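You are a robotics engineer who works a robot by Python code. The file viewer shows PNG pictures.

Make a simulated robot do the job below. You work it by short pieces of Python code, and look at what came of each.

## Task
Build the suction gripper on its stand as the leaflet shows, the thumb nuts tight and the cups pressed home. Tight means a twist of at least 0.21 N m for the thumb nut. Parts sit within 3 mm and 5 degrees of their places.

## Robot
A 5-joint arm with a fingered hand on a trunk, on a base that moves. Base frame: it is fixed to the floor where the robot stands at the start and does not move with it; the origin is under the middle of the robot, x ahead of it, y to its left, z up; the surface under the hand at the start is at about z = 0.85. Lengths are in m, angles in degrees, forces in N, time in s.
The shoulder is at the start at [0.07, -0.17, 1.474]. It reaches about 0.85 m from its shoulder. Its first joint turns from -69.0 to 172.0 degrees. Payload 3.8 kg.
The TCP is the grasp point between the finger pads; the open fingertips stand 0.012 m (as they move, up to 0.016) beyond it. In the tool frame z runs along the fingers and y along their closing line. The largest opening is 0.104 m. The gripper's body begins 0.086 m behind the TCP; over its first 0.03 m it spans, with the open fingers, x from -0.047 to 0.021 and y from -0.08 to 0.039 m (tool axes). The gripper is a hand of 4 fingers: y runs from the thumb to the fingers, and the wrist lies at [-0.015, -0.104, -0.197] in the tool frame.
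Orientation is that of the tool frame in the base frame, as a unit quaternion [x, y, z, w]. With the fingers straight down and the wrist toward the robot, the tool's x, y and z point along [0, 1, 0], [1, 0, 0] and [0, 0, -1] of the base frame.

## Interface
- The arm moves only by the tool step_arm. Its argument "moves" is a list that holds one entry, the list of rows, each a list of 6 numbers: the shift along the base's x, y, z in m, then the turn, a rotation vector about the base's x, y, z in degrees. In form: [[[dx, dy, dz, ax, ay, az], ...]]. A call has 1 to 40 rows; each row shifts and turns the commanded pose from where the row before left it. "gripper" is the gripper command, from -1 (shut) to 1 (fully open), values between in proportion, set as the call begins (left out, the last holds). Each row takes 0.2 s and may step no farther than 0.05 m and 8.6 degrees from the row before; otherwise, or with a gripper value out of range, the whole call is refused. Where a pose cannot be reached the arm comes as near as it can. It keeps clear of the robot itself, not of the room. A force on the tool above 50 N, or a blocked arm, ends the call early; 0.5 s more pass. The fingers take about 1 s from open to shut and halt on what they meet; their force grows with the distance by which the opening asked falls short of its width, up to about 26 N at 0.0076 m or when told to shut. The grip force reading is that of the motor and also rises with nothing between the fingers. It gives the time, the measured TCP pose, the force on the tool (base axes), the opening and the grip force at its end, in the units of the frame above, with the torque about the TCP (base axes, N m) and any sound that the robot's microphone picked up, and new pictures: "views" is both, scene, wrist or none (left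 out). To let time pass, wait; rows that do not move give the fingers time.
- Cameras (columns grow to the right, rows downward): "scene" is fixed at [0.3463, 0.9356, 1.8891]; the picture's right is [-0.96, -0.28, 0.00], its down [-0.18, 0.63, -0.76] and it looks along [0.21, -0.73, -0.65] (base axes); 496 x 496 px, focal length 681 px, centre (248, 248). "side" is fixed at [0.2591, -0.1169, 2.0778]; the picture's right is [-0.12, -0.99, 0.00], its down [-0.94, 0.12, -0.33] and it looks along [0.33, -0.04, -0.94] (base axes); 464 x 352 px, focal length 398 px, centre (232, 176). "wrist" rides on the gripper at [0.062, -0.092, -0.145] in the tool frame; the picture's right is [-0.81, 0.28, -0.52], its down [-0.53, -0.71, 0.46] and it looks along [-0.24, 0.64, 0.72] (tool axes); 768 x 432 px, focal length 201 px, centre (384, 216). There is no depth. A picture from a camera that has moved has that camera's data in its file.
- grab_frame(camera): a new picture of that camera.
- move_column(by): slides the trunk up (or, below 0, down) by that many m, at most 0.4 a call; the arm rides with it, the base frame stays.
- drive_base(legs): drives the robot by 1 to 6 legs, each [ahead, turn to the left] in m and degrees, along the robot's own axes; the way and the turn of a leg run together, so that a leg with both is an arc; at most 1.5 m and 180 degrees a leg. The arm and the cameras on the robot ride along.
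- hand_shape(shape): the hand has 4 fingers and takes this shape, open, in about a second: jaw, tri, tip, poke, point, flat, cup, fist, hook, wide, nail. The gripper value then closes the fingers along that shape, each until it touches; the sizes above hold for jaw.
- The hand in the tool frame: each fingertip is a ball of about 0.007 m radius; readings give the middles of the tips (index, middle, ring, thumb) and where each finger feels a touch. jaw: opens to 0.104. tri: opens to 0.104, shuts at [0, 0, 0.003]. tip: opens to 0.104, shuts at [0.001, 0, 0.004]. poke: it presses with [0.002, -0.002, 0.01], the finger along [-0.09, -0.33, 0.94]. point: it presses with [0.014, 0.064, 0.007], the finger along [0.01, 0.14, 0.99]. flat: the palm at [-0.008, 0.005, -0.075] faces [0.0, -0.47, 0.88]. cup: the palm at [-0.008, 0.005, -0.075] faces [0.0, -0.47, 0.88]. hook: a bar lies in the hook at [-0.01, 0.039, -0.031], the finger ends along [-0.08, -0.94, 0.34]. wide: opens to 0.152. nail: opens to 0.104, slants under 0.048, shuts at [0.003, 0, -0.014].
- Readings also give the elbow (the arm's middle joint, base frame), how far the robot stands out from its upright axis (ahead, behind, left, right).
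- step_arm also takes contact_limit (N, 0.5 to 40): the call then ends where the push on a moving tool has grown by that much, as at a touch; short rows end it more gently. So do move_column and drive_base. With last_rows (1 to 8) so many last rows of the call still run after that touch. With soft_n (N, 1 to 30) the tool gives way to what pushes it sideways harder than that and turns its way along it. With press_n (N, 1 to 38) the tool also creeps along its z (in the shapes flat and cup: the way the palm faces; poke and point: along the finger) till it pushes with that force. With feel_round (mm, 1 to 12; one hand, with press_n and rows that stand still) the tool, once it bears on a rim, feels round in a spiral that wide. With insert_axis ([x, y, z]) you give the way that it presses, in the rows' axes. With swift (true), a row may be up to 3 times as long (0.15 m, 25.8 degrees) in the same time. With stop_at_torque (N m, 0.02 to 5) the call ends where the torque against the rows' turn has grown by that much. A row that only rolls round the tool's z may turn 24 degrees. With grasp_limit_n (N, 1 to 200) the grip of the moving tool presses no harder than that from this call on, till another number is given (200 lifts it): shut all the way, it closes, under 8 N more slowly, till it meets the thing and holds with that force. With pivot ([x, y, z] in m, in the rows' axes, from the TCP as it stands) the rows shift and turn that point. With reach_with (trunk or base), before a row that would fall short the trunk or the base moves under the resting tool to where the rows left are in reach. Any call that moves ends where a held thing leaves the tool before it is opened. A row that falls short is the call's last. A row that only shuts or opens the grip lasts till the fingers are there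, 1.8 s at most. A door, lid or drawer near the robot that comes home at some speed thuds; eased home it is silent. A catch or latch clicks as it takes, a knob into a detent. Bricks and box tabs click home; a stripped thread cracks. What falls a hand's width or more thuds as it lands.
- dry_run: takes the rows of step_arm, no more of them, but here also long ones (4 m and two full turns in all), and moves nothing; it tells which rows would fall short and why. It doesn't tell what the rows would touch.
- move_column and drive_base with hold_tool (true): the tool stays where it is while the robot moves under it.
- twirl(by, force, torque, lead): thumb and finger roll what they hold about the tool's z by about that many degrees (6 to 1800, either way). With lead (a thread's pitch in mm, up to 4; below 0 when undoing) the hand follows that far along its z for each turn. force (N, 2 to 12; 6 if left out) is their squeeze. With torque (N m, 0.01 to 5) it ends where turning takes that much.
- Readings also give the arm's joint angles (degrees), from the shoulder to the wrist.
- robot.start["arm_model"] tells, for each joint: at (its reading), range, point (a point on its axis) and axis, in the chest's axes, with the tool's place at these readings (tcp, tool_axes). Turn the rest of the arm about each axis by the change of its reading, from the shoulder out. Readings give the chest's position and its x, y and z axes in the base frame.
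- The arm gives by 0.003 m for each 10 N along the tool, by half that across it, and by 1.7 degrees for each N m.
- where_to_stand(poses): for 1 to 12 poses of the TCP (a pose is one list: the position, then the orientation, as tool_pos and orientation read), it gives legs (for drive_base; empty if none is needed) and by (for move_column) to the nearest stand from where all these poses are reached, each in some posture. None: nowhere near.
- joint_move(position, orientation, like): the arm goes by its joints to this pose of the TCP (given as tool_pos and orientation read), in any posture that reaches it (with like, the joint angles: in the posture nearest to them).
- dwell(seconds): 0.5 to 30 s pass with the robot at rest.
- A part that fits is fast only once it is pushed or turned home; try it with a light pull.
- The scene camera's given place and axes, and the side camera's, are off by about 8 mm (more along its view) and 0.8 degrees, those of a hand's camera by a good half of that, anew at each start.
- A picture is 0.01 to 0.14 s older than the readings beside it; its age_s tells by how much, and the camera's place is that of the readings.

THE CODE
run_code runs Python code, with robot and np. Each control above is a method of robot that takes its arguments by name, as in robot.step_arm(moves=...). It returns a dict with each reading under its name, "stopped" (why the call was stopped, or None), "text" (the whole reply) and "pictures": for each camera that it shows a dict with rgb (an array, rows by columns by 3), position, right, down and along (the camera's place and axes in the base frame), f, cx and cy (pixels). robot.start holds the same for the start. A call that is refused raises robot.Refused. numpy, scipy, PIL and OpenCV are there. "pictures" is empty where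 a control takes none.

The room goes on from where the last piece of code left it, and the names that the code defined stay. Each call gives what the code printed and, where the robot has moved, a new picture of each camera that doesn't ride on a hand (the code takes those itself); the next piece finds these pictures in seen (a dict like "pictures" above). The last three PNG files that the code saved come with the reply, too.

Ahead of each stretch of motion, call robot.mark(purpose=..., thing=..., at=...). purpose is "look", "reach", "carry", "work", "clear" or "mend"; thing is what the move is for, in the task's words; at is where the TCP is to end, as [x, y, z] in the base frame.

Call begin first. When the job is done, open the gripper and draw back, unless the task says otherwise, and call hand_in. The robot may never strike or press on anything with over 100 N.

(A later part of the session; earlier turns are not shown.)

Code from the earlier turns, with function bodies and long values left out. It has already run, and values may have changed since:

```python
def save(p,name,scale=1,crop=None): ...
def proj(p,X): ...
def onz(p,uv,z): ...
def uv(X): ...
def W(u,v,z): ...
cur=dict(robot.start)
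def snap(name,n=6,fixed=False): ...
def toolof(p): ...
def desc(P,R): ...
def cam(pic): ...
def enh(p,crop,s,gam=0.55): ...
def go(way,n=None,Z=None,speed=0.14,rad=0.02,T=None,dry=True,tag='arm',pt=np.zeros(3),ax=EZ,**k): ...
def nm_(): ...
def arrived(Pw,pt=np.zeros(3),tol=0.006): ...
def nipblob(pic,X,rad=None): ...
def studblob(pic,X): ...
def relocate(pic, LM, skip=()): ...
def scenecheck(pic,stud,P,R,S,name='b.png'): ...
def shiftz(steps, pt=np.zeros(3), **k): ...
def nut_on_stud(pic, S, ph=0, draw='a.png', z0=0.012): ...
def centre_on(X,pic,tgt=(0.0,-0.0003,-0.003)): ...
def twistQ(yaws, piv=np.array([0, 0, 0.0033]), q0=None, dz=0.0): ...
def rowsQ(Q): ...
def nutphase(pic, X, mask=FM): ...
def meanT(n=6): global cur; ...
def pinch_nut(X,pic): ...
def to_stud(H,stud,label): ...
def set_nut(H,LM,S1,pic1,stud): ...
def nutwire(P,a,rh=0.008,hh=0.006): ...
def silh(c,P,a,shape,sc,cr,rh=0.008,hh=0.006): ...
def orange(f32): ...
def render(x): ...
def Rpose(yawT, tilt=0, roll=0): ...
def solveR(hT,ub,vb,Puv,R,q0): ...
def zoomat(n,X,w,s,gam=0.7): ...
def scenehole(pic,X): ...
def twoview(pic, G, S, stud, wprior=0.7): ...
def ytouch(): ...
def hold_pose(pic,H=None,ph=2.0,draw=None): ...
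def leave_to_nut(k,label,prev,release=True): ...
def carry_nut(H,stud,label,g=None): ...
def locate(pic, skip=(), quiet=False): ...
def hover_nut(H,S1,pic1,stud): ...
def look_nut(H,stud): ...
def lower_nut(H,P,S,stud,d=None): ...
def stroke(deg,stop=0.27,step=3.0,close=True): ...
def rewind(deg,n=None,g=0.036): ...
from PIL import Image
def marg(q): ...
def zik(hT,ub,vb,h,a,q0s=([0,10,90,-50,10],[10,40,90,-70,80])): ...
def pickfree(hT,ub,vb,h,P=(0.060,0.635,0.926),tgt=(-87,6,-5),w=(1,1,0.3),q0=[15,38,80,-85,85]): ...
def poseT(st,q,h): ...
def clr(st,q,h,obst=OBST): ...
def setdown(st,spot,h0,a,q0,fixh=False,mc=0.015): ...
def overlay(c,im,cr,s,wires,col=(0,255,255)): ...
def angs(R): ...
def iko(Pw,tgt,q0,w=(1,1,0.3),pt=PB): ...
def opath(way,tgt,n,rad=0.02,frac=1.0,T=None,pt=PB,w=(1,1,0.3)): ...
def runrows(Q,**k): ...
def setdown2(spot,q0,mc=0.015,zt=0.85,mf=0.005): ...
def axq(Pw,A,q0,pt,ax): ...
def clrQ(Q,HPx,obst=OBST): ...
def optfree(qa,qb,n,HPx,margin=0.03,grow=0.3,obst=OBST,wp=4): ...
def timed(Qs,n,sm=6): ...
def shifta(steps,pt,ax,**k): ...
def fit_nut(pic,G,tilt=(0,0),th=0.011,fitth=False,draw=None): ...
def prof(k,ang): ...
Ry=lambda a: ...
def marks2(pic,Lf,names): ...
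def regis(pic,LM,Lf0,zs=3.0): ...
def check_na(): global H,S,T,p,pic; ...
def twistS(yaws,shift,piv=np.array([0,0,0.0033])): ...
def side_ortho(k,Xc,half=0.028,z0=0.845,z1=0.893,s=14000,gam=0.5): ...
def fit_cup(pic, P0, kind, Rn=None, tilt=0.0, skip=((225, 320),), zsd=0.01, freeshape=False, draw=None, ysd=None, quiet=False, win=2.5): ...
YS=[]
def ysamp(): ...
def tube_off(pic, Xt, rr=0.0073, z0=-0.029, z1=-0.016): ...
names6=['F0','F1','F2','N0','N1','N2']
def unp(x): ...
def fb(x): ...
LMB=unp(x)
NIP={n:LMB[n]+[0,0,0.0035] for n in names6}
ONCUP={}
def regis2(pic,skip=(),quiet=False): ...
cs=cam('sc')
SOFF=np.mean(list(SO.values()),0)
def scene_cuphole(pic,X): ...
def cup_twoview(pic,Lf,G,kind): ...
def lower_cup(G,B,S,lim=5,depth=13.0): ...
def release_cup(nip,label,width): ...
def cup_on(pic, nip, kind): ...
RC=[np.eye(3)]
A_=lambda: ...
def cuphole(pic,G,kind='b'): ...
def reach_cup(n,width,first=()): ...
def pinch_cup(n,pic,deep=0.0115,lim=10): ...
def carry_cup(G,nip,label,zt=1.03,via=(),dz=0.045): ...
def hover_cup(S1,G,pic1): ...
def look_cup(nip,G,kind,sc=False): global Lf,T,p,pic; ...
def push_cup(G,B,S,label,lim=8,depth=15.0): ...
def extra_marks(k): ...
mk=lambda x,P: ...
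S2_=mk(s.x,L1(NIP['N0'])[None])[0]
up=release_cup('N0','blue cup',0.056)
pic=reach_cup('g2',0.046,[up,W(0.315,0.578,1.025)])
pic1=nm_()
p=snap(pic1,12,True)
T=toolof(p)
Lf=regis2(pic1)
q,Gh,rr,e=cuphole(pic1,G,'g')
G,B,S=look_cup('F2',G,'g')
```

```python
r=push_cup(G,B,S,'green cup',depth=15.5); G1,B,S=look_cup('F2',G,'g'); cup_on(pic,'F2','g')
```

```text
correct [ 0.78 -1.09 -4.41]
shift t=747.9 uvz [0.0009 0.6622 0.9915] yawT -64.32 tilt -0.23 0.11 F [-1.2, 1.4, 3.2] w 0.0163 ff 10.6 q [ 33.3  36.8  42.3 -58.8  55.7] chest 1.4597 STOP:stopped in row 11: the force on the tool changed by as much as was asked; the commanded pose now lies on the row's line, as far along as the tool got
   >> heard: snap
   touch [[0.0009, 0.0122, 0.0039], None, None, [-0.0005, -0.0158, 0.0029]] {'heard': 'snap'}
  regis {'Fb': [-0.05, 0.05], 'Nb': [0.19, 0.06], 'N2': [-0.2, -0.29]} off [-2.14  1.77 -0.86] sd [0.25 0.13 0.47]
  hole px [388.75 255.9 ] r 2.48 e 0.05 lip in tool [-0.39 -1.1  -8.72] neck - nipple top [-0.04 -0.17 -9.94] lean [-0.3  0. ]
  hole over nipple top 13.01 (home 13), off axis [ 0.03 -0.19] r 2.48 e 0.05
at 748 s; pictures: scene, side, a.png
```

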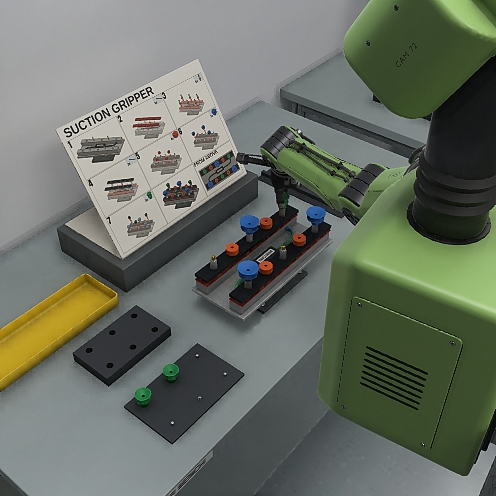

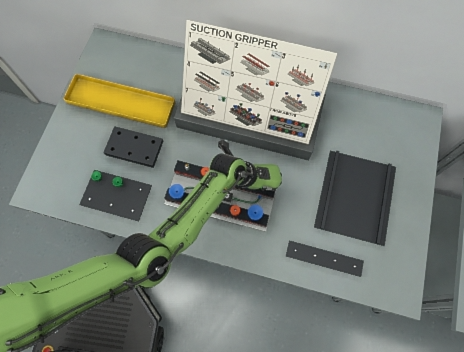

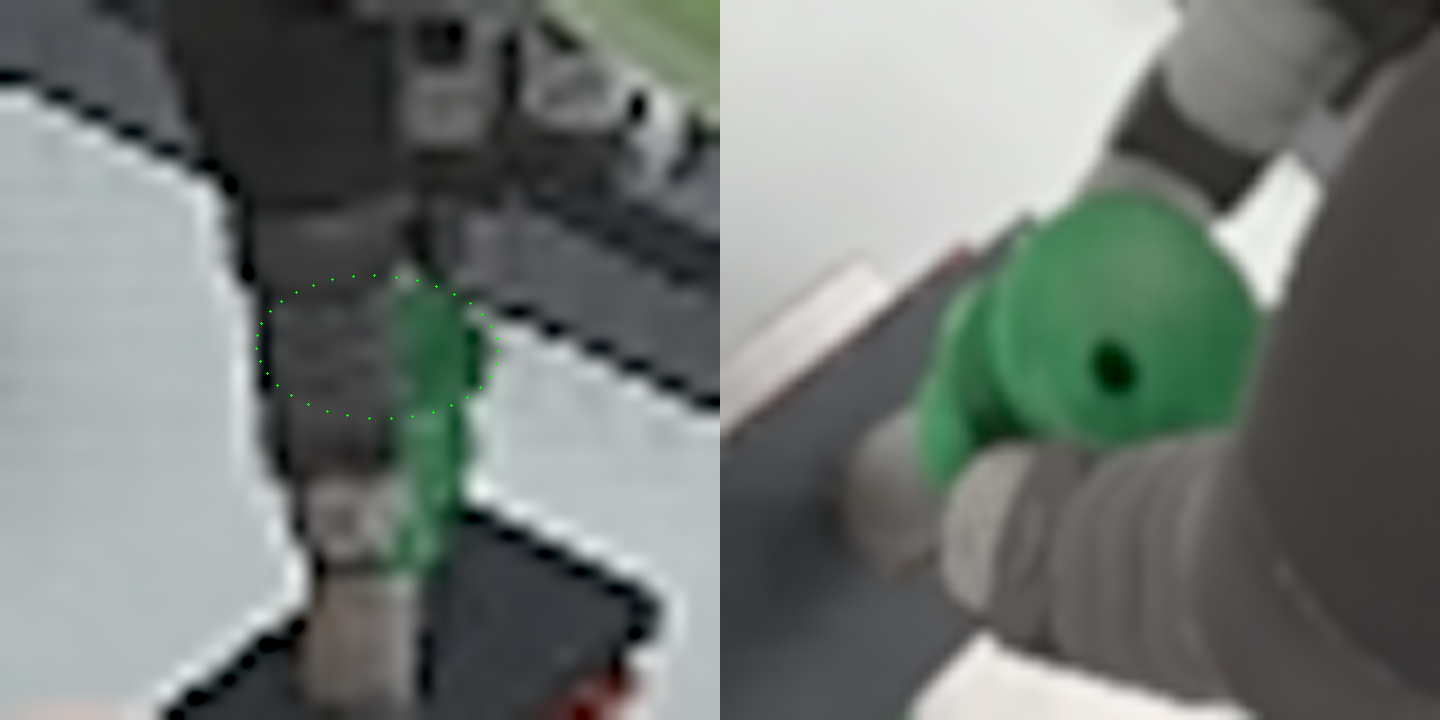

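```python
up=release_cup('F2','green cup',0.046)
pic=reach_cup('g1',0.046,[up+[0,0,0.004],W(0.32,0.60,1.034)])
G=pinch_cup('g1',pic); print(G)
assert abs(G[0])<0.002 and abs(G[1])<0.003 and cur['finger_force']>7
carry_cup(G,'N1','green cup',zt=1.042)
pic1=nm_(); p=snap(pic1,12,True); T=toolof(p); print(pic1,desc(*T),YS); Lf=regis2(pic1); q,Gh,rr,e=cuphole(pic1,G,'g'); print(q,Gh,rr,e); save(p,'c.png',1.5)
G=Gh-0.006*A_(); hover_cup(Lf(NIP['N1']),G,pic1); G,B,S=look_cup('N1',G,'g')
```

```text
grip t=749.5 uvz [0.0008 0.662  0.9893] yawT -64.67 tilt -0.11 -0.00 F [-0.1, 0.5, 0.5] w 0.0455 ff 0.0 q [ 33.   36.8  42.7 -59.   56.3] chest 1.4600 
   >> mean force: [-0.41, 0.26, 0.77]
   tips [[-0.0006, 0.0289, 0.004], [-0.0088, -0.0039, -0.0483], [-0.0244, -0.0068, -0.0546], [-0.0006, -0.0314, 0.0028]] {}
arm t=753.4 uvz [0.4497 0.583  0.9135] yawT 8.27 tilt 0.00 0.00 F [0.4, -0.1, 0.5] w 0.0459 ff 0.1 q [  3.9  -0.5  89.5 -56.5  -0.8] chest 1.4600 
p169 uvz [0.4505 0.5821 0.9117] yawT 8.03 tilt 0.13 -0.04 [[-0.0006, 0.0289, 0.004], [-0.0081, -0.0036, -0.0477], [-0.0244, -0.0068, -0.0546], [-0.0006, -0.0314, 0.0028]]
  cup p169 uvz [0.4504 0.5816 0.886 ] in tool [ 0.   -0.49 25.69] axis in tool -0.1 0.0 shape [14.91 13.    6.    2.4 ] res 0.13
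arm t=754.5 uvz [0.4486 0.5832 0.8819] yawT 8.27 tilt 0.00 0.00 F [-1.0, -0.5, -0.7] w 0.0459 ff 0.0 q [  4.5  -0.5  82.4 -50.   -0.8] chest 1.4600 
grip t=756.6 uvz [0.4485 0.5831 0.8822] yawT 8.27 tilt 0.00 0.00 F [0.7, -0.8, -0.1] w 0.0265 ff 9.6 q [  4.5  -0.5  82.4 -50.1  -0.8] chest 1.4600 
   >> mean force: [-0.07, -0.19, -0.12]
   tips [[0.0018, 0.0176, 0.0036], [-0.0076, -0.0041, -0.0548], [-0.0258, -0.0069, -0.0629], [0.0011, -0.0196, 0.0027]] {'touch': [[0.0007, 0.0146, 0.003], None, None, [0.0016, -0.0141, 0.0018]]}
  cup p170 uvz [0.4507 0.5826 0.8856] in tool [ 0.29  0.66 -5.22] axis in tool 0.1 -0.0 shape [14.82 13.    6.01  2.5 ] res 0.08
  lip in tool: by height [ 0.51  0.35 -5.63] by touch [ 0.58  0.25 -5.78] by size [ 0.29  0.66 -5.22] px [386.39 255.09]
[ 0.0005  0.0004 -0.0056]
arm t=760.7 uvz [0.1139 0.5554 1.0206] yawT -76.70 tilt -0.24 -0.10 F [0.3, 0.0, 0.5] w 0.0249 ff 9.9 q [  6.7  36.7  94.2 -96.3  81.1] chest 1.4600 
   touch [[-0.0004, 0.0136, 0.0031], None, None, [0.0011, -0.0131, 0.003]] {}
  y by touch 0.33
p171 uvz [0.1142 0.5541 1.0213] yawT -76.77 tilt -0.23 -0.05 [(0.0002500000000000002, -0.0009999999999999992), (0.00024999999999999935, -0.0005999999999999998)]
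  regis {'Fa': [-0.25, -0.1], 'Fb': [-0.03, -0.04], 'Na': [0.16, -0.04], 'Nb': [0.08, -0.09], 'F0': [-0.24, 0.64], 'F1': [0.04, 0.46], 'F2': [-0.1, 0.14], 'N0': [0.36, -0.76], 'N1': [-0.1, 0.64]} off [-0.81  0.03  0.14] sd [0.09 0.13 0.24]
[385.9618 255.0303] [0.0009 0.0002 0.0004] 0.002449787859504332 0.05287461561089414
arm t=762.1 uvz [0.1164 0.5708 1.0086] yawT -68.45 tilt -0.23 0.00 F [0.2, -0.4, -0.5] w 0.0249 ff 10.0 q [  6.8  35.8  91.8 -89.   74.5] chest 1.4600 
   touch [[0.0015, 0.0144, 0.0034], None, None, [0.0015, -0.0141, 0.004]] {}
  y by touch 0.34
  regis {'Fa': [-0.14, -0.1], 'Fb': [0.05, -0.11], 'Na': [0.16, -0.01], 'F0': [0.05, 0.41], 'F1': [-0.06, 0.47], 'F2': [-0.18, 0.13]} off [-1.5  -0.78 -1.03] sd [0.11 0.14 0.29]
  hole px [385.94 255.01] r 2.42 e 0.04 lip in tool [ 0.9   0.23 -5.56] neck - nipple top [-0.34 -0.22  4.38] lean [-0.  -0.1]
at 762 s; pictures: scene, side, b.png, c.png, a.png
```

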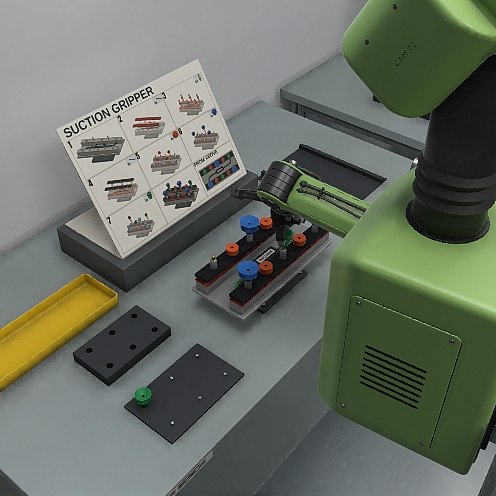

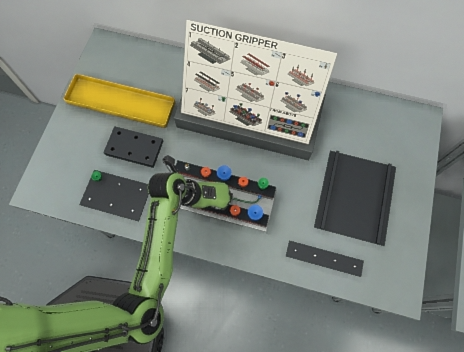

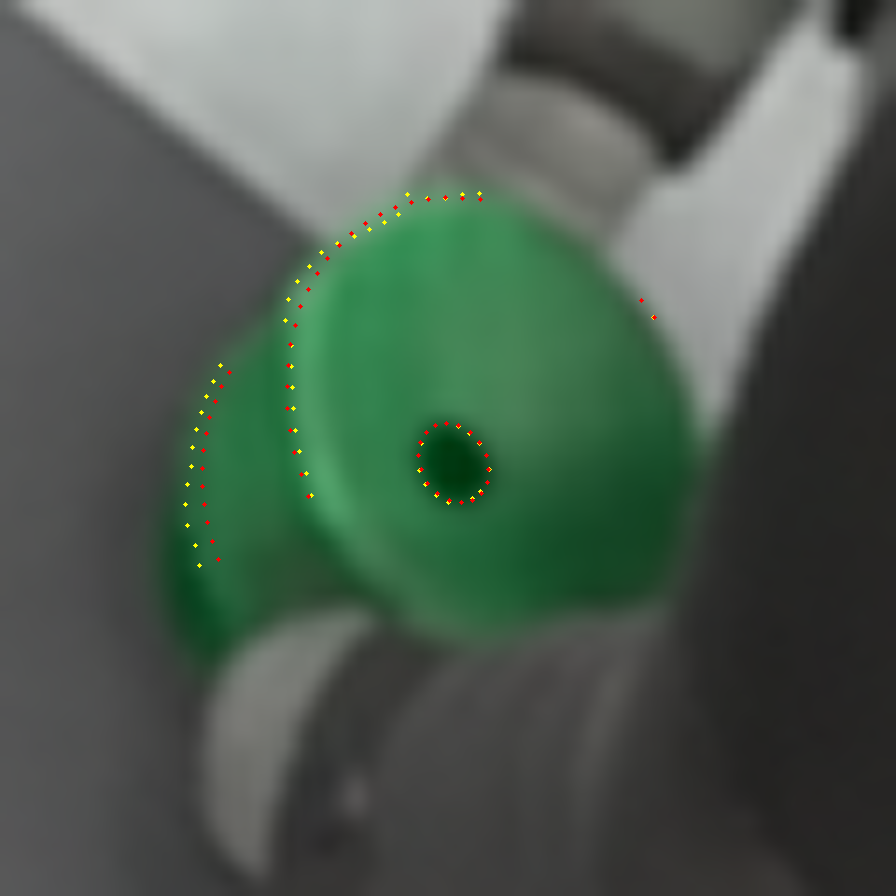

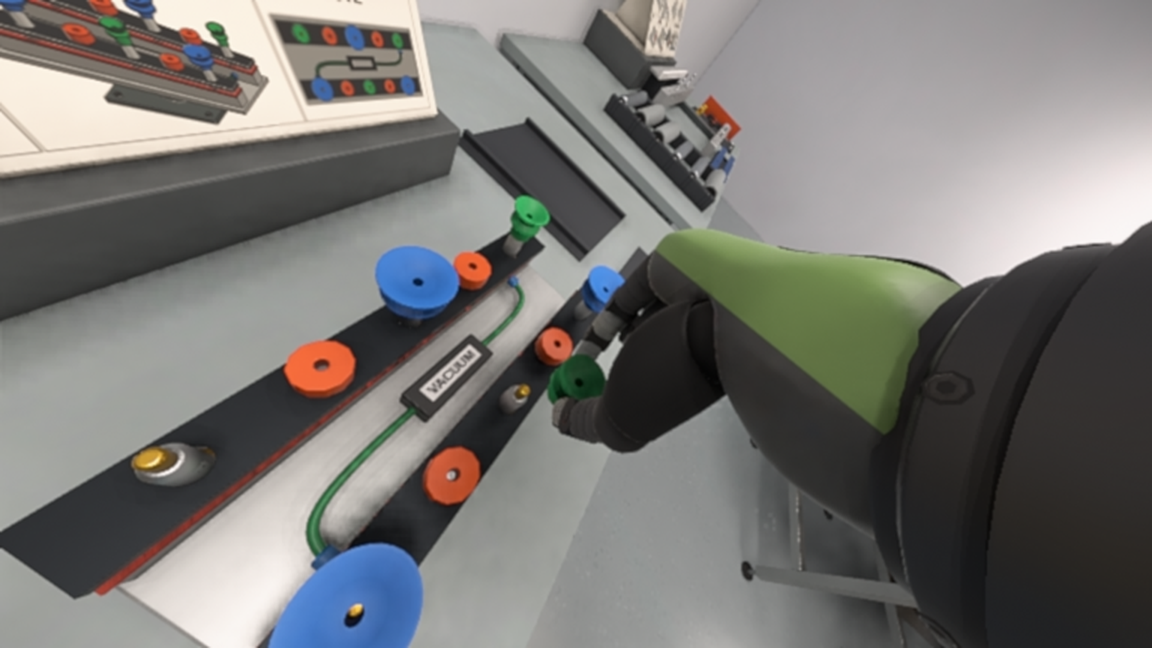

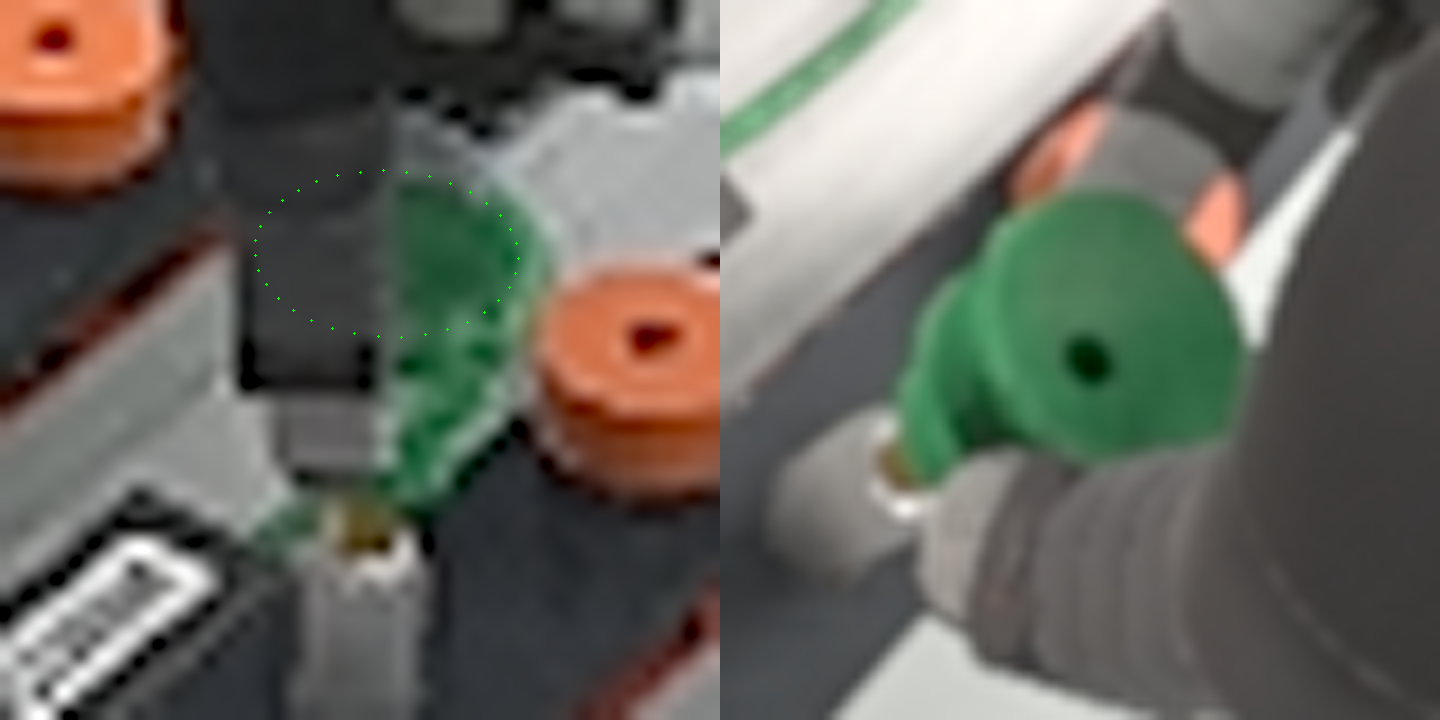

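```python
r=push_cup(G,B,S+T[1][:,0]*0.0003,'green cup',depth=15.5); G1,B,S=look_cup('N1',G,'g'); cup_on(pic,'N1','g')
```

```text
correct [ 0.45  0.5  -4.38]
shift t=764.7 uvz [0.1191 0.5713 0.9917] yawT -64.44 tilt 0.12 -0.11 F [-1.7, 0.6, 6.0] w 0.0234 ff 10.5 q [  5.6  35.1  89.8 -83.6  72.1] chest 1.4596 
   >> heard: snap
   touch [[0.0012, 0.0139, 0.004], None, None, [0.0014, -0.0142, 0.0005]] {'heard': 'snap'}
  regis {'Fa': [-0.04, -0.11], 'Fb': [0.05, -0.12], 'Na': [0.03, -0.02], 'F0': [-0.18, 0.14], 'F1': [-0.0, 0.54], 'F2': [-0.02, 0.42]} off [ 0.85  0.82 -1.1 ] sd [0.1  0.14 0.27]
  hole px [388.59 253.87] r 2.48 e 0.06 lip in tool [-1.14  2.55 -5.56] neck - nipple top [ -1.93   0.15 -12.18] lean [0.  0.1]
  hole over nipple top 13.24 (home 13), off axis [-0.07  0.41] r 2.44 e 0.06
at 765 s; pictures: scene, side, a.png
```

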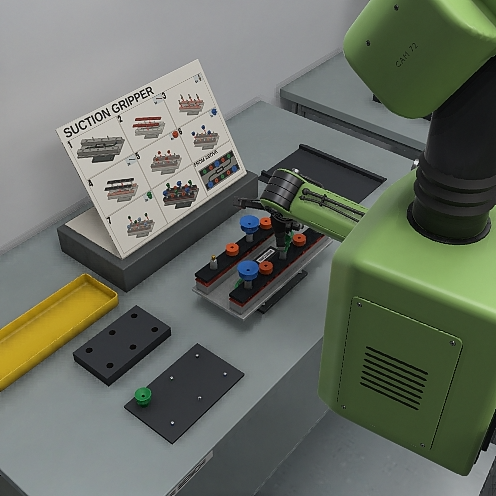

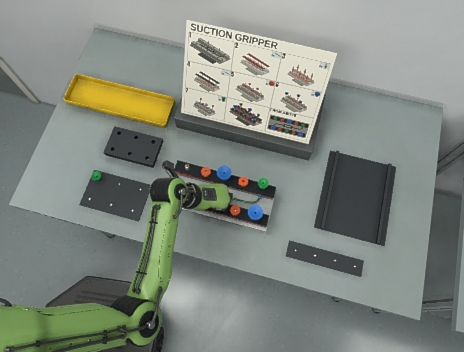

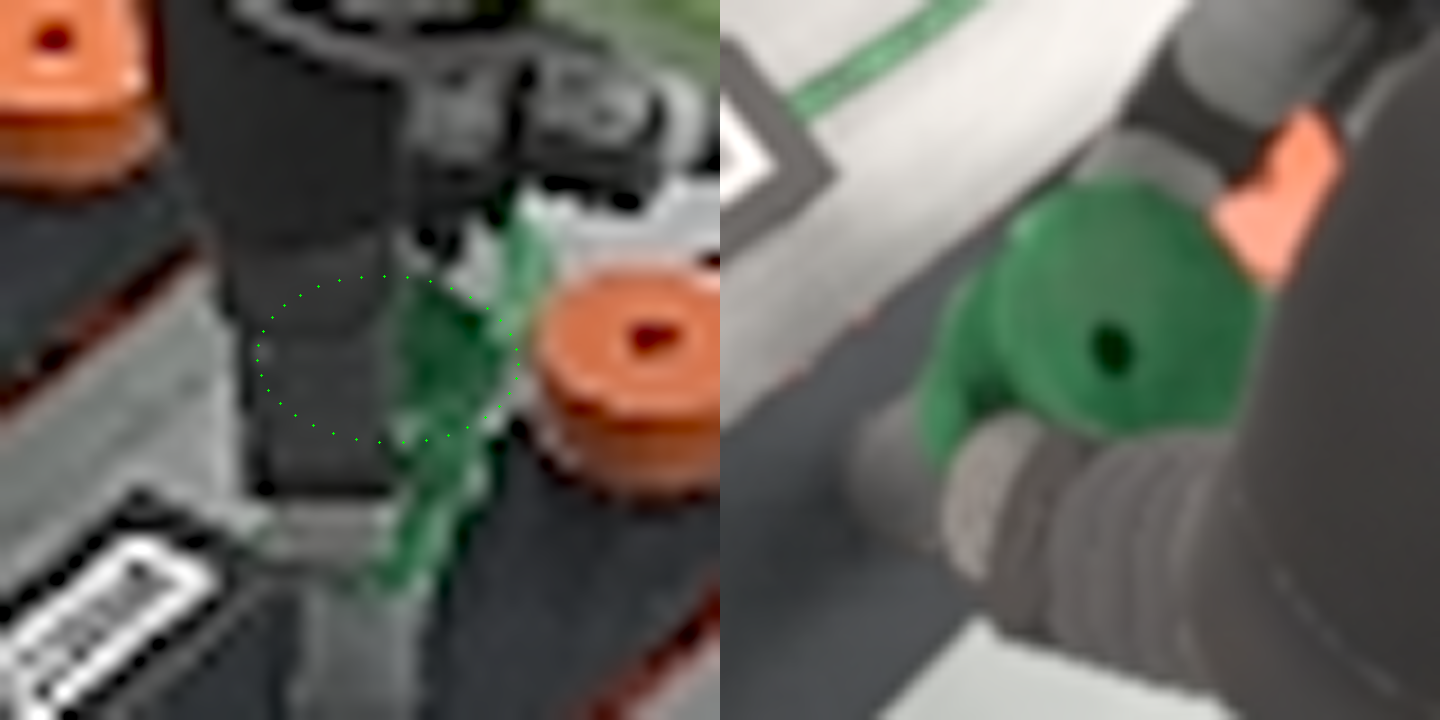

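```python
up=release_cup('N1','green cup',0.046)
pic=reach_cup('g0',0.046,[up+[0,0,0.004],W(0.33,0.58,1.034)])
G=pinch_cup('g0',pic); print(G)
assert abs(G[0])<0.0025 and abs(G[1])<0.003 and cur['finger_force']>7
carry_cup(G,'F0','green cup',zt=1.036)
pic1=nm_(); p=snap(pic1,12,True); T=toolof(p); print(pic1,desc(*T),YS); Lf=regis2(pic1); q,Gh,rr,e=cuphole(pic1,G,'g'); print(q,Gh,rr,e); save(p,'c.png',1.5)
```

```text
grip t=767.5 uvz [0.119  0.5733 0.9922] yawT -64.55 tilt -0.11 -0.00 F [-0.6, 0.8, 0.3] w 0.0463 ff 0.1 q [  5.8  35.1  89.9 -84.   71.9] chest 1.4589 
   >> mean force: [-0.79, 0.07, 0.56]
   tips [[-0.0002, 0.0288, 0.004], [-0.0092, -0.0043, -0.0481], [-0.0251, -0.0066, -0.0559], [-0.0005, -0.0311, 0.0029]] {}
arm t=771.8 uvz [0.5205 0.5855 0.9103] yawT 18.84 tilt -0.08 0.08 F [0.6, -0.5, 0.5] w 0.0464 ff 0.1 q [  6.6  -7.9  84.9 -55.  -13. ] chest 1.4589 
p174 uvz [0.5234 0.5837 0.911 ] yawT 18.84 tilt 0.09 0.36 [[-0.0002, 0.0288, 0.004], [-0.0092, -0.0043, -0.0481], [-0.0248, -0.0069, -0.0551], [-0.0005, -0.0311, 0.0029]]
  cup p174 uvz [0.524  0.5811 0.886 ] in tool [ 1.43 -2.48 24.98] axis in tool -0.1 -0.4 shape [14.87 13.    6.    2.49] res 0.12
arm t=773.0 uvz [0.5203 0.5822 0.8792] yawT 18.84 tilt -0.17 -0.16 F [-0.4, 0.0, 0.0] w 0.0464 ff 0.1 q [  7.1  -7.5  78.  -49.1 -12.8] chest 1.4589 
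grip t=775.2 uvz [0.5213 0.582  0.8779] yawT 18.84 tilt -0.17 -0.16 F [0.6, -0.3, -0.6] w 0.0248 ff 9.9 q [  7.1  -7.5  77.9 -49.  -12.8] chest 1.4589 
   >> mean force: [-0.06, -0.06, -0.04]
   tips [[-0.0003, 0.0207, 0.0034], [-0.0076, -0.004, -0.0555], [-0.0249, -0.0069, -0.0627], [0.0003, -0.0169, 0.0025]] {'touch': [[0.0002, 0.0163, 0.003], None, None, [-0.0005, -0.0117, 0.0014]]}
  cup p175 uvz [0.5223 0.5819 0.8855] in tool [ 0.44  2.01 -9.  ] axis in tool 0.2 0.1 shape [14.82 13.    6.    2.48] res 0.10
  lip in tool: by height [ 0.69  1.67 -9.53] by touch [ 0.01  2.64 -8.04] by size [ 0.44  2.01 -9.  ] px [389.08 252.19]
[ 0.0004  0.0021 -0.0089]
arm t=778.1 uvz [0.2211 0.6514 1.0162] yawT -35.25 tilt 0.11 0.03 F [1.0, -0.7, -0.5] w 0.0247 ff 9.3 q [ 15.4  24.7  88.9 -76.5  42.1] chest 1.4589 
   touch [[0.0001, 0.0166, 0.0025], None, None, [-0.0011, -0.0116, 0.002]] {}
  y by touch 2.70
p176 uvz [0.222  0.6508 1.0172] yawT -35.41 tilt 0.05 0.16 [(0.002299999999999999, 0.0019000000000000006), (0.0025000000000000005, 0.0019000000000000006)]
  regis {'Na': [0.26, -0.1], 'F0': [-0.5, 0.14], 'N0': [0.02, 0.05], 'N1': [-0.18, 0.11]} off [-0.04  0.76  0.18] sd [0.34 0.4  0.58]
[389.1121 252.1765] [ 0.0003  0.0021 -0.0029] 0.0024810028142242136 0.0578806019960606
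at 778 s; pictures: scene, side, b.png, c.png
```

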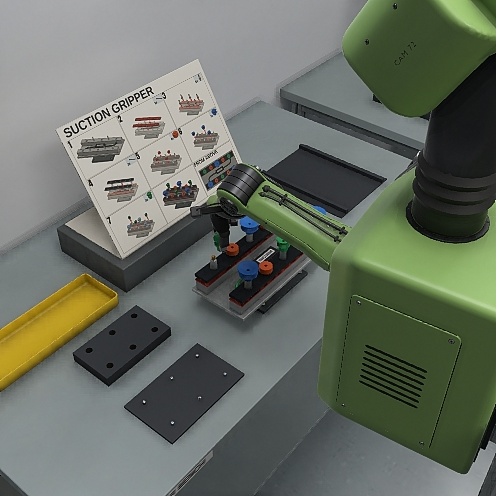

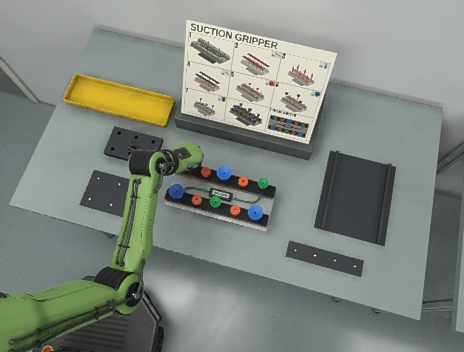

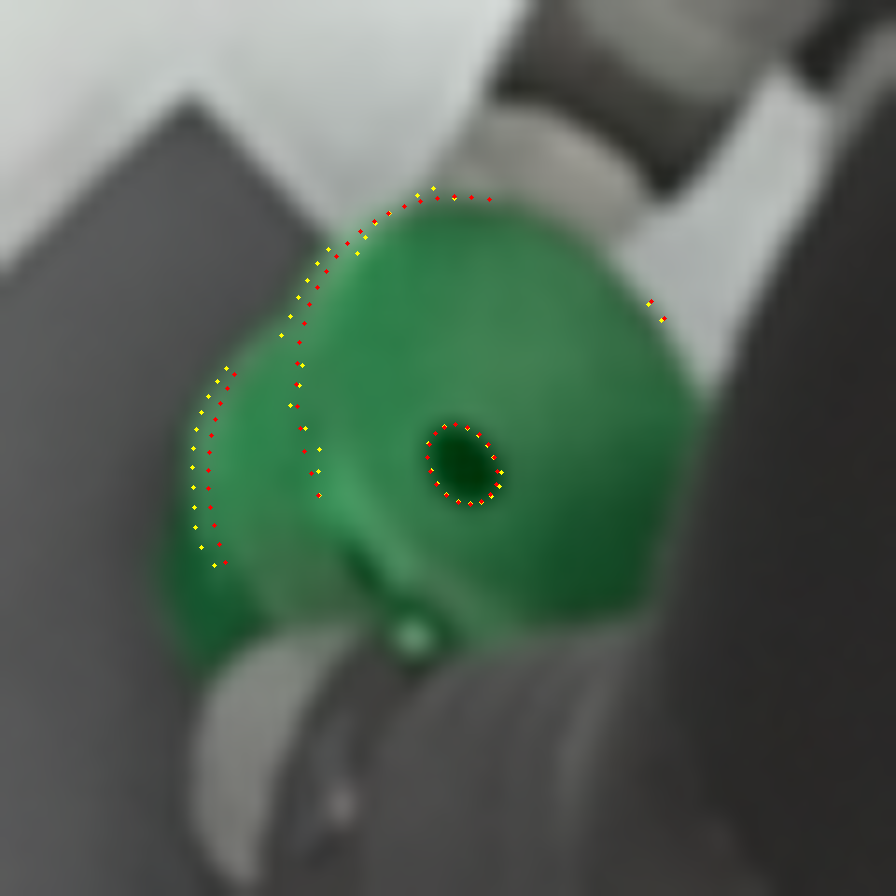

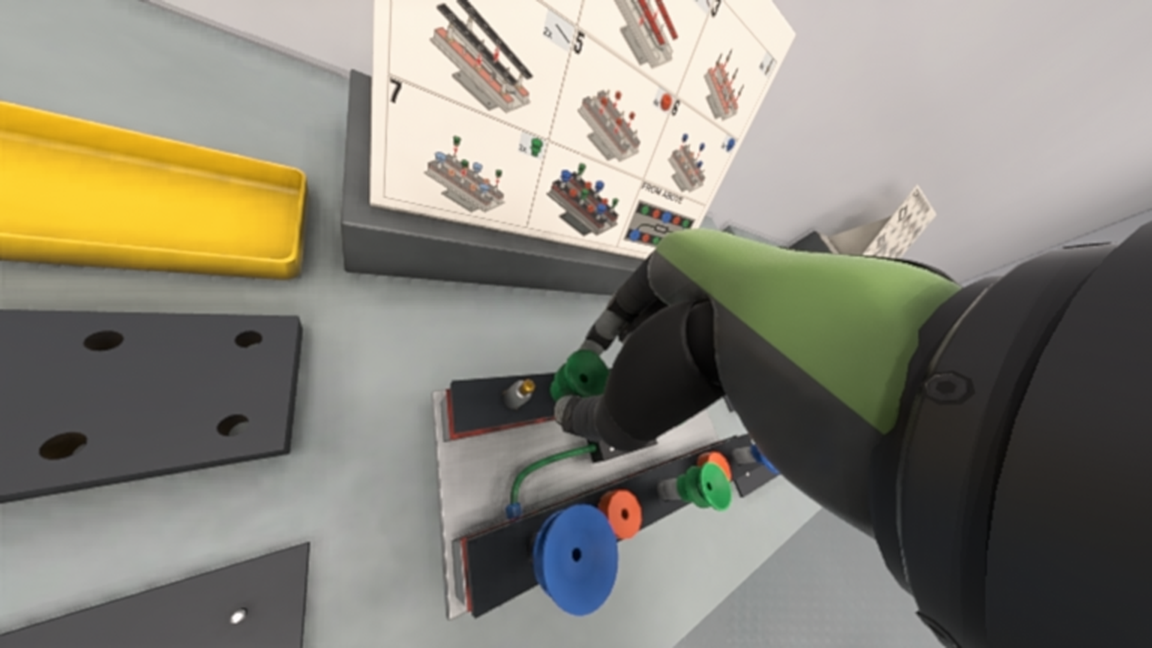

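```python
G=cuphole(pic1,np.array([0.0002,0.0024,-0.0085]),'g')[1]-0.006*A_(); c=cam(pic1)
Xb=Lf(LMB['F0']); dF=onz(c,nipblob(pic1,Xb),Xb[2])-Xb; print('nipple seen off by',uv(dF)*1000); NIP['F0']=NIP['F0']+0.5*dF
hover_cup(Lf(NIP['F0']),G,pic1); G,B,S=look_cup('F0',G,'g')
```

```text
nipple seen off by [-0.552   0.0782  0.    ]
arm t=779.3 uvz [0.2348 0.6613 1.0088] yawT -31.19 tilt 0.04 -0.11 F [-0.5, -0.2, 0.2] w 0.0247 ff 10.0 q [ 16.7  22.7  86.2 -73.5  37.9] chest 1.4589 
   touch [[-0.0006, 0.016, 0.0034], None, None, [-0.0013, -0.0112, 0.0013]] {}
  y by touch 2.70
  regis {'Na': [0.15, -0.1], 'N0': [-0.41, 0.11], 'N1': [-0.1, 0.25]} off [ 0.51  1.09 -0.82] sd [0.61 0.69 0.9 ]
  hole px [389.09 252.16] r 2.46 e 0.07 lip in tool [ 0.21  2.37 -8.5 ] neck - nipple top [-0.18  0.78  6.78] lean [0.  0.1]
at 779 s; pictures: scene, side, a.png
```

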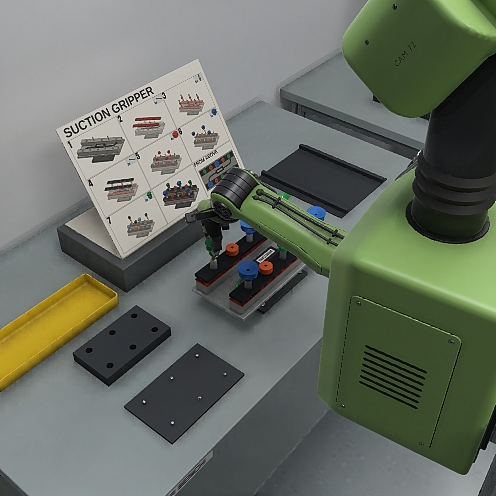

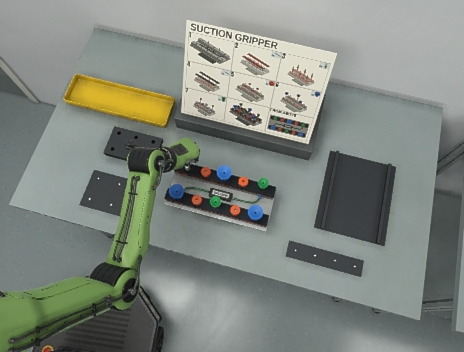

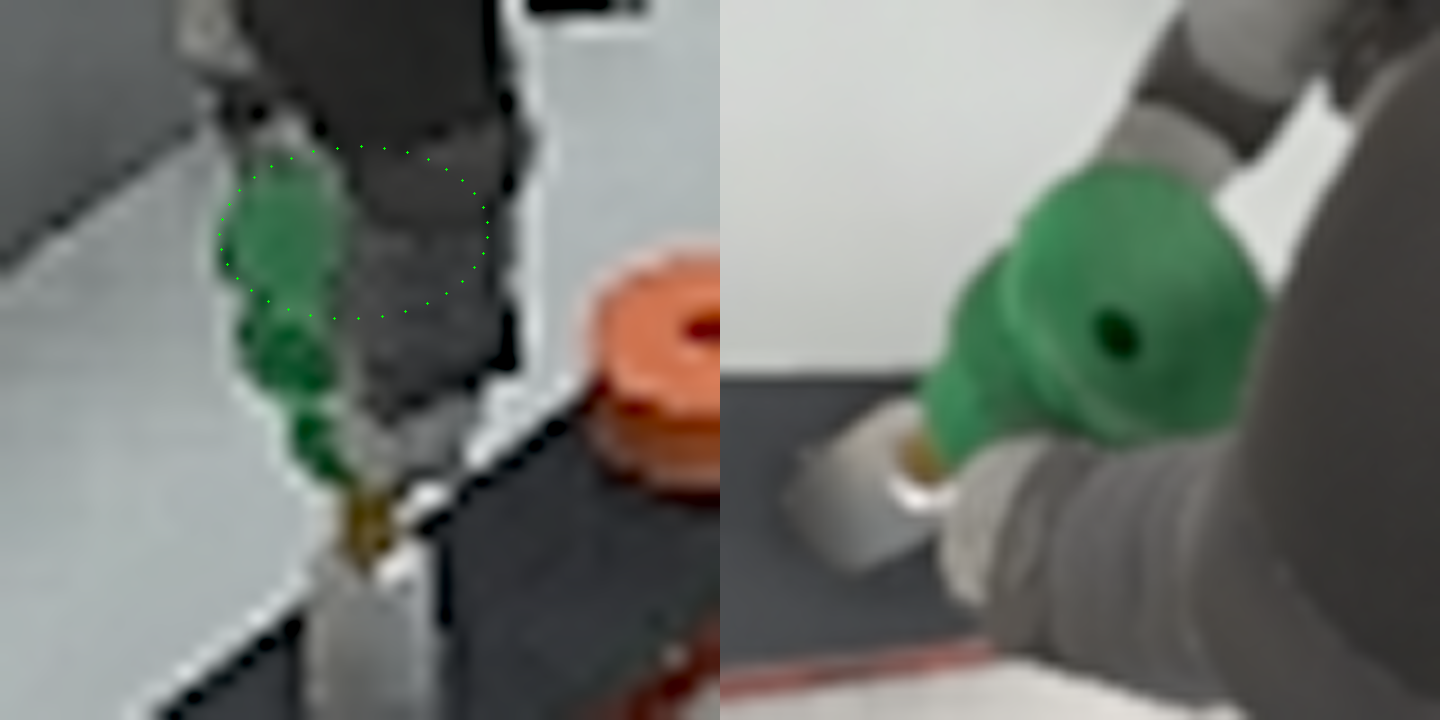

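```python
r=push_cup(G,B,S,'green cup',depth=15.0); G1,B,S=look_cup('F0',G,'g'); cup_on(pic,'F0','g')
```

```text
correct [ 0.18 -0.78 -6.78]
shift t=781.9 uvz [0.2345 0.6603 0.9898] yawT -30.10 tilt 0.18 0.18 F [-1.0, 0.3, 6.6] w 0.0219 ff 9.6 q [ 16.1  22.2  83.1 -69.2  37.2] chest 1.4589 
   >> heard: snap
   touch [[0.0005, 0.0154, 0.0041], None, None, [0.0, -0.0115, 0.0016]] {'heard': 'snap'}
  regis {'Na': [0.09, -0.01], 'N0': [-0.37, 0.03]} off [-0.01 -0.01 -1.41] sd [0.82 0.96 1.31]
  hole px [390.33 251.66] r 2.60 e 0.05 lip in tool [-0.75  3.44 -8.5 ] neck - nipple top [ -0.83   0.91 -10.8 ] lean [0.  0.3]
  hole over nipple top 13.55 (home 13), off axis [0.15 0.31] r 2.58 e 0.04
at 782 s; pictures: scene, side, a.png
```

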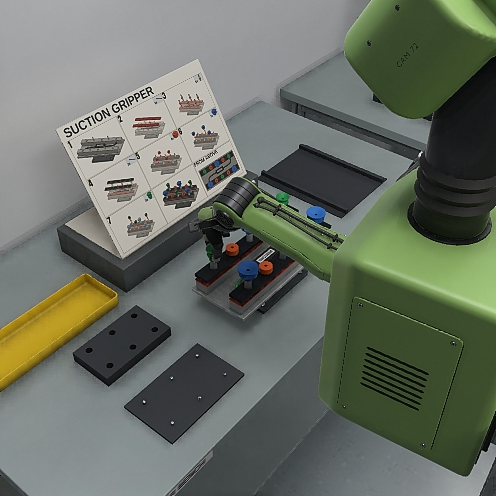

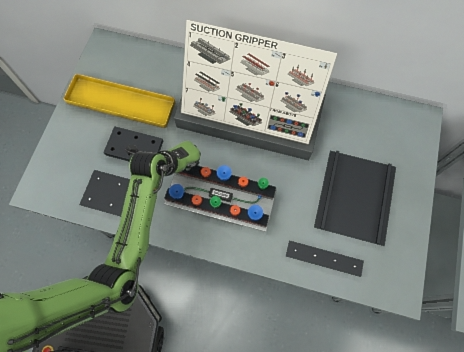

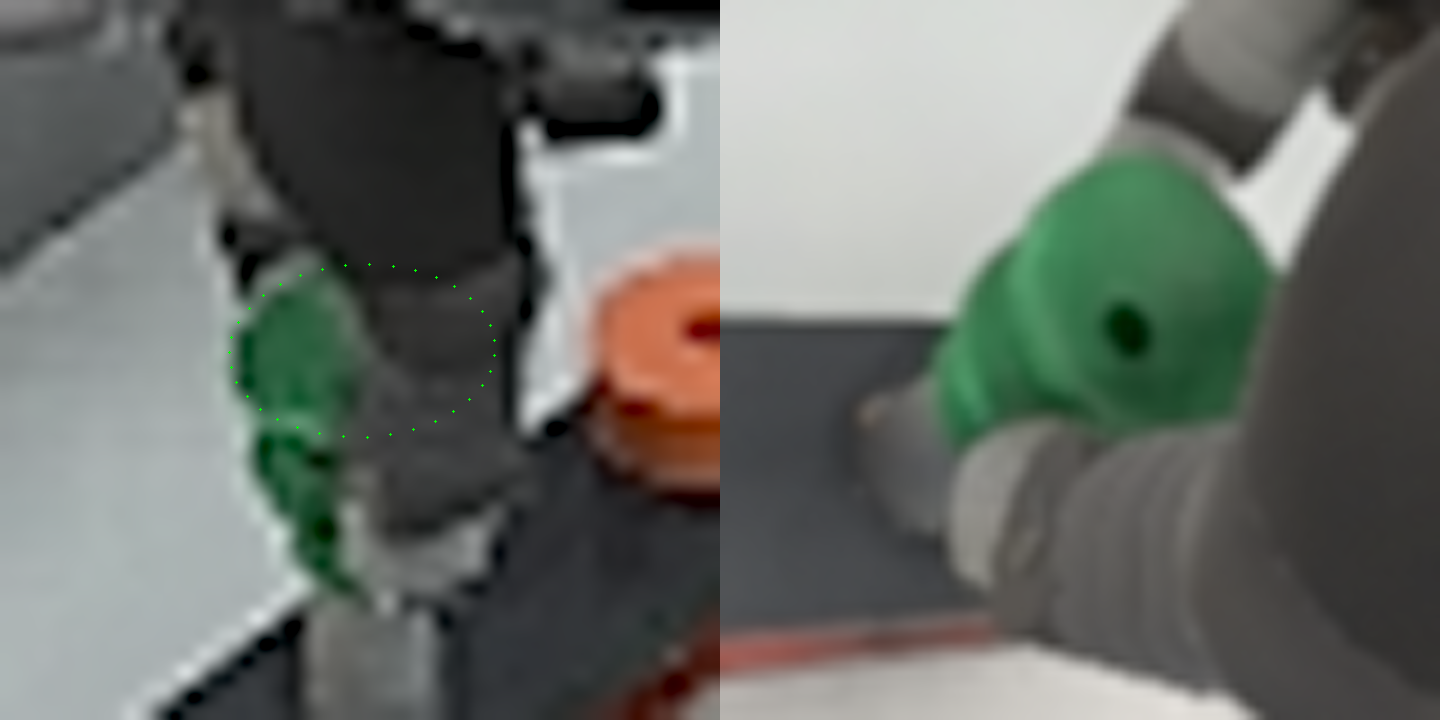

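```python
up=release_cup('F0','green cup',0.046); end=W(0.46,0.53,0.96)
robot.mark(purpose='clear',thing='suction gripper',at=list(map(float,end)))
go([up+[0,0,0.004],W(0.33,0.62,1.035),end],speed=0.15,rad=0.03,gripper=1.0,grasp_limit_n=200); arrived(end,tol=0.01)
pic=nm_(); p=snap(pic,16,True); save(p,'c.png',1.5)
X=W(0.12,0.617,0.965); q=proj(cs,X)[0]; cr=(int(q[0])-80,int(q[1])-68,int(q[0])+80,int(q[1])+72); Image.fromarray(enh(p['sc'],cr,7,0.7)).save('a.png')
q=proj(cam('sd'),X)[0]; cr=(int(q[0])-70,int(q[1])-50,int(q[0])+70,int(q[1])+50); Image.fromarray(enh(p['sd'],cr,8,0.8)).save('b.png')
for n in names6:
    Xh=ONCUP[n]; qs,wt=scene_cuphole(pic,Xh); up_=proj(cs,Xh+[0,0,0.001])[0]-proj(cs,Xh)[0]; d=qs-proj(cs,Xh)[0]; print(n,'scene px off',d.round(2),'height err %.1f mm'%(d[1]/up_[1]),'wt %.0f'%wt)
for n in ('Fa','Fb','Na','Nb'):
    Xh=LMB[n+'n']; d=scenehole(pic,Xh)-SOFF-proj(cs,Xh)[0]; print(n,d.round(2))
```

```text
grip t=784.6 uvz [0.2359 0.6614 0.9899] yawT -30.10 tilt 0.18 0.18 F [0.3, -0.2, 0.3] w 0.0465 ff 0.2 q [ 16.   22.2  83.4 -69.4  37.2] chest 1.4589 
   >> mean force: [-0.69, -0.19, 0.44]
   tips [[-0.0002, 0.0295, 0.0036], [-0.0083, -0.0045, -0.0488], [-0.0247, -0.0065, -0.0555], [0.0001, -0.0305, 0.0026]] {}
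arm t=787.2 uvz [0.4574 0.5275 0.9565] yawT 11.37 tilt -0.35 -0.29 F [0.0, 0.0, -0.9] w 0.0959 ff 0.1 q [ -4.4  -2.8 107.5 -66.5  -5. ] chest 1.4583 
F0 scene px off [ 0.18 -0.3 ] height err 0.8 mm wt 379
F1 scene px off [ 0.07 -0.24] height err 0.6 mm wt 202
F2 scene px off [ 0.1  -0.21] height err 0.6 mm wt 146
N0 scene px off [0.91 0.28] height err -0.7 mm wt 29
N1 scene px off [-0.3  -0.37] height err 1.0 mm wt 382
N2 scene px off [-0.02 -0.22] height err 0.6 mm wt 187
Fa [ 0.16 -0.07]
Fb [-0.03  0.01]
Na [-0.05  0.02]
Nb [-0.03  0.04]
at 788 s; pictures: scene, side, c.png, a.png, b.png
```

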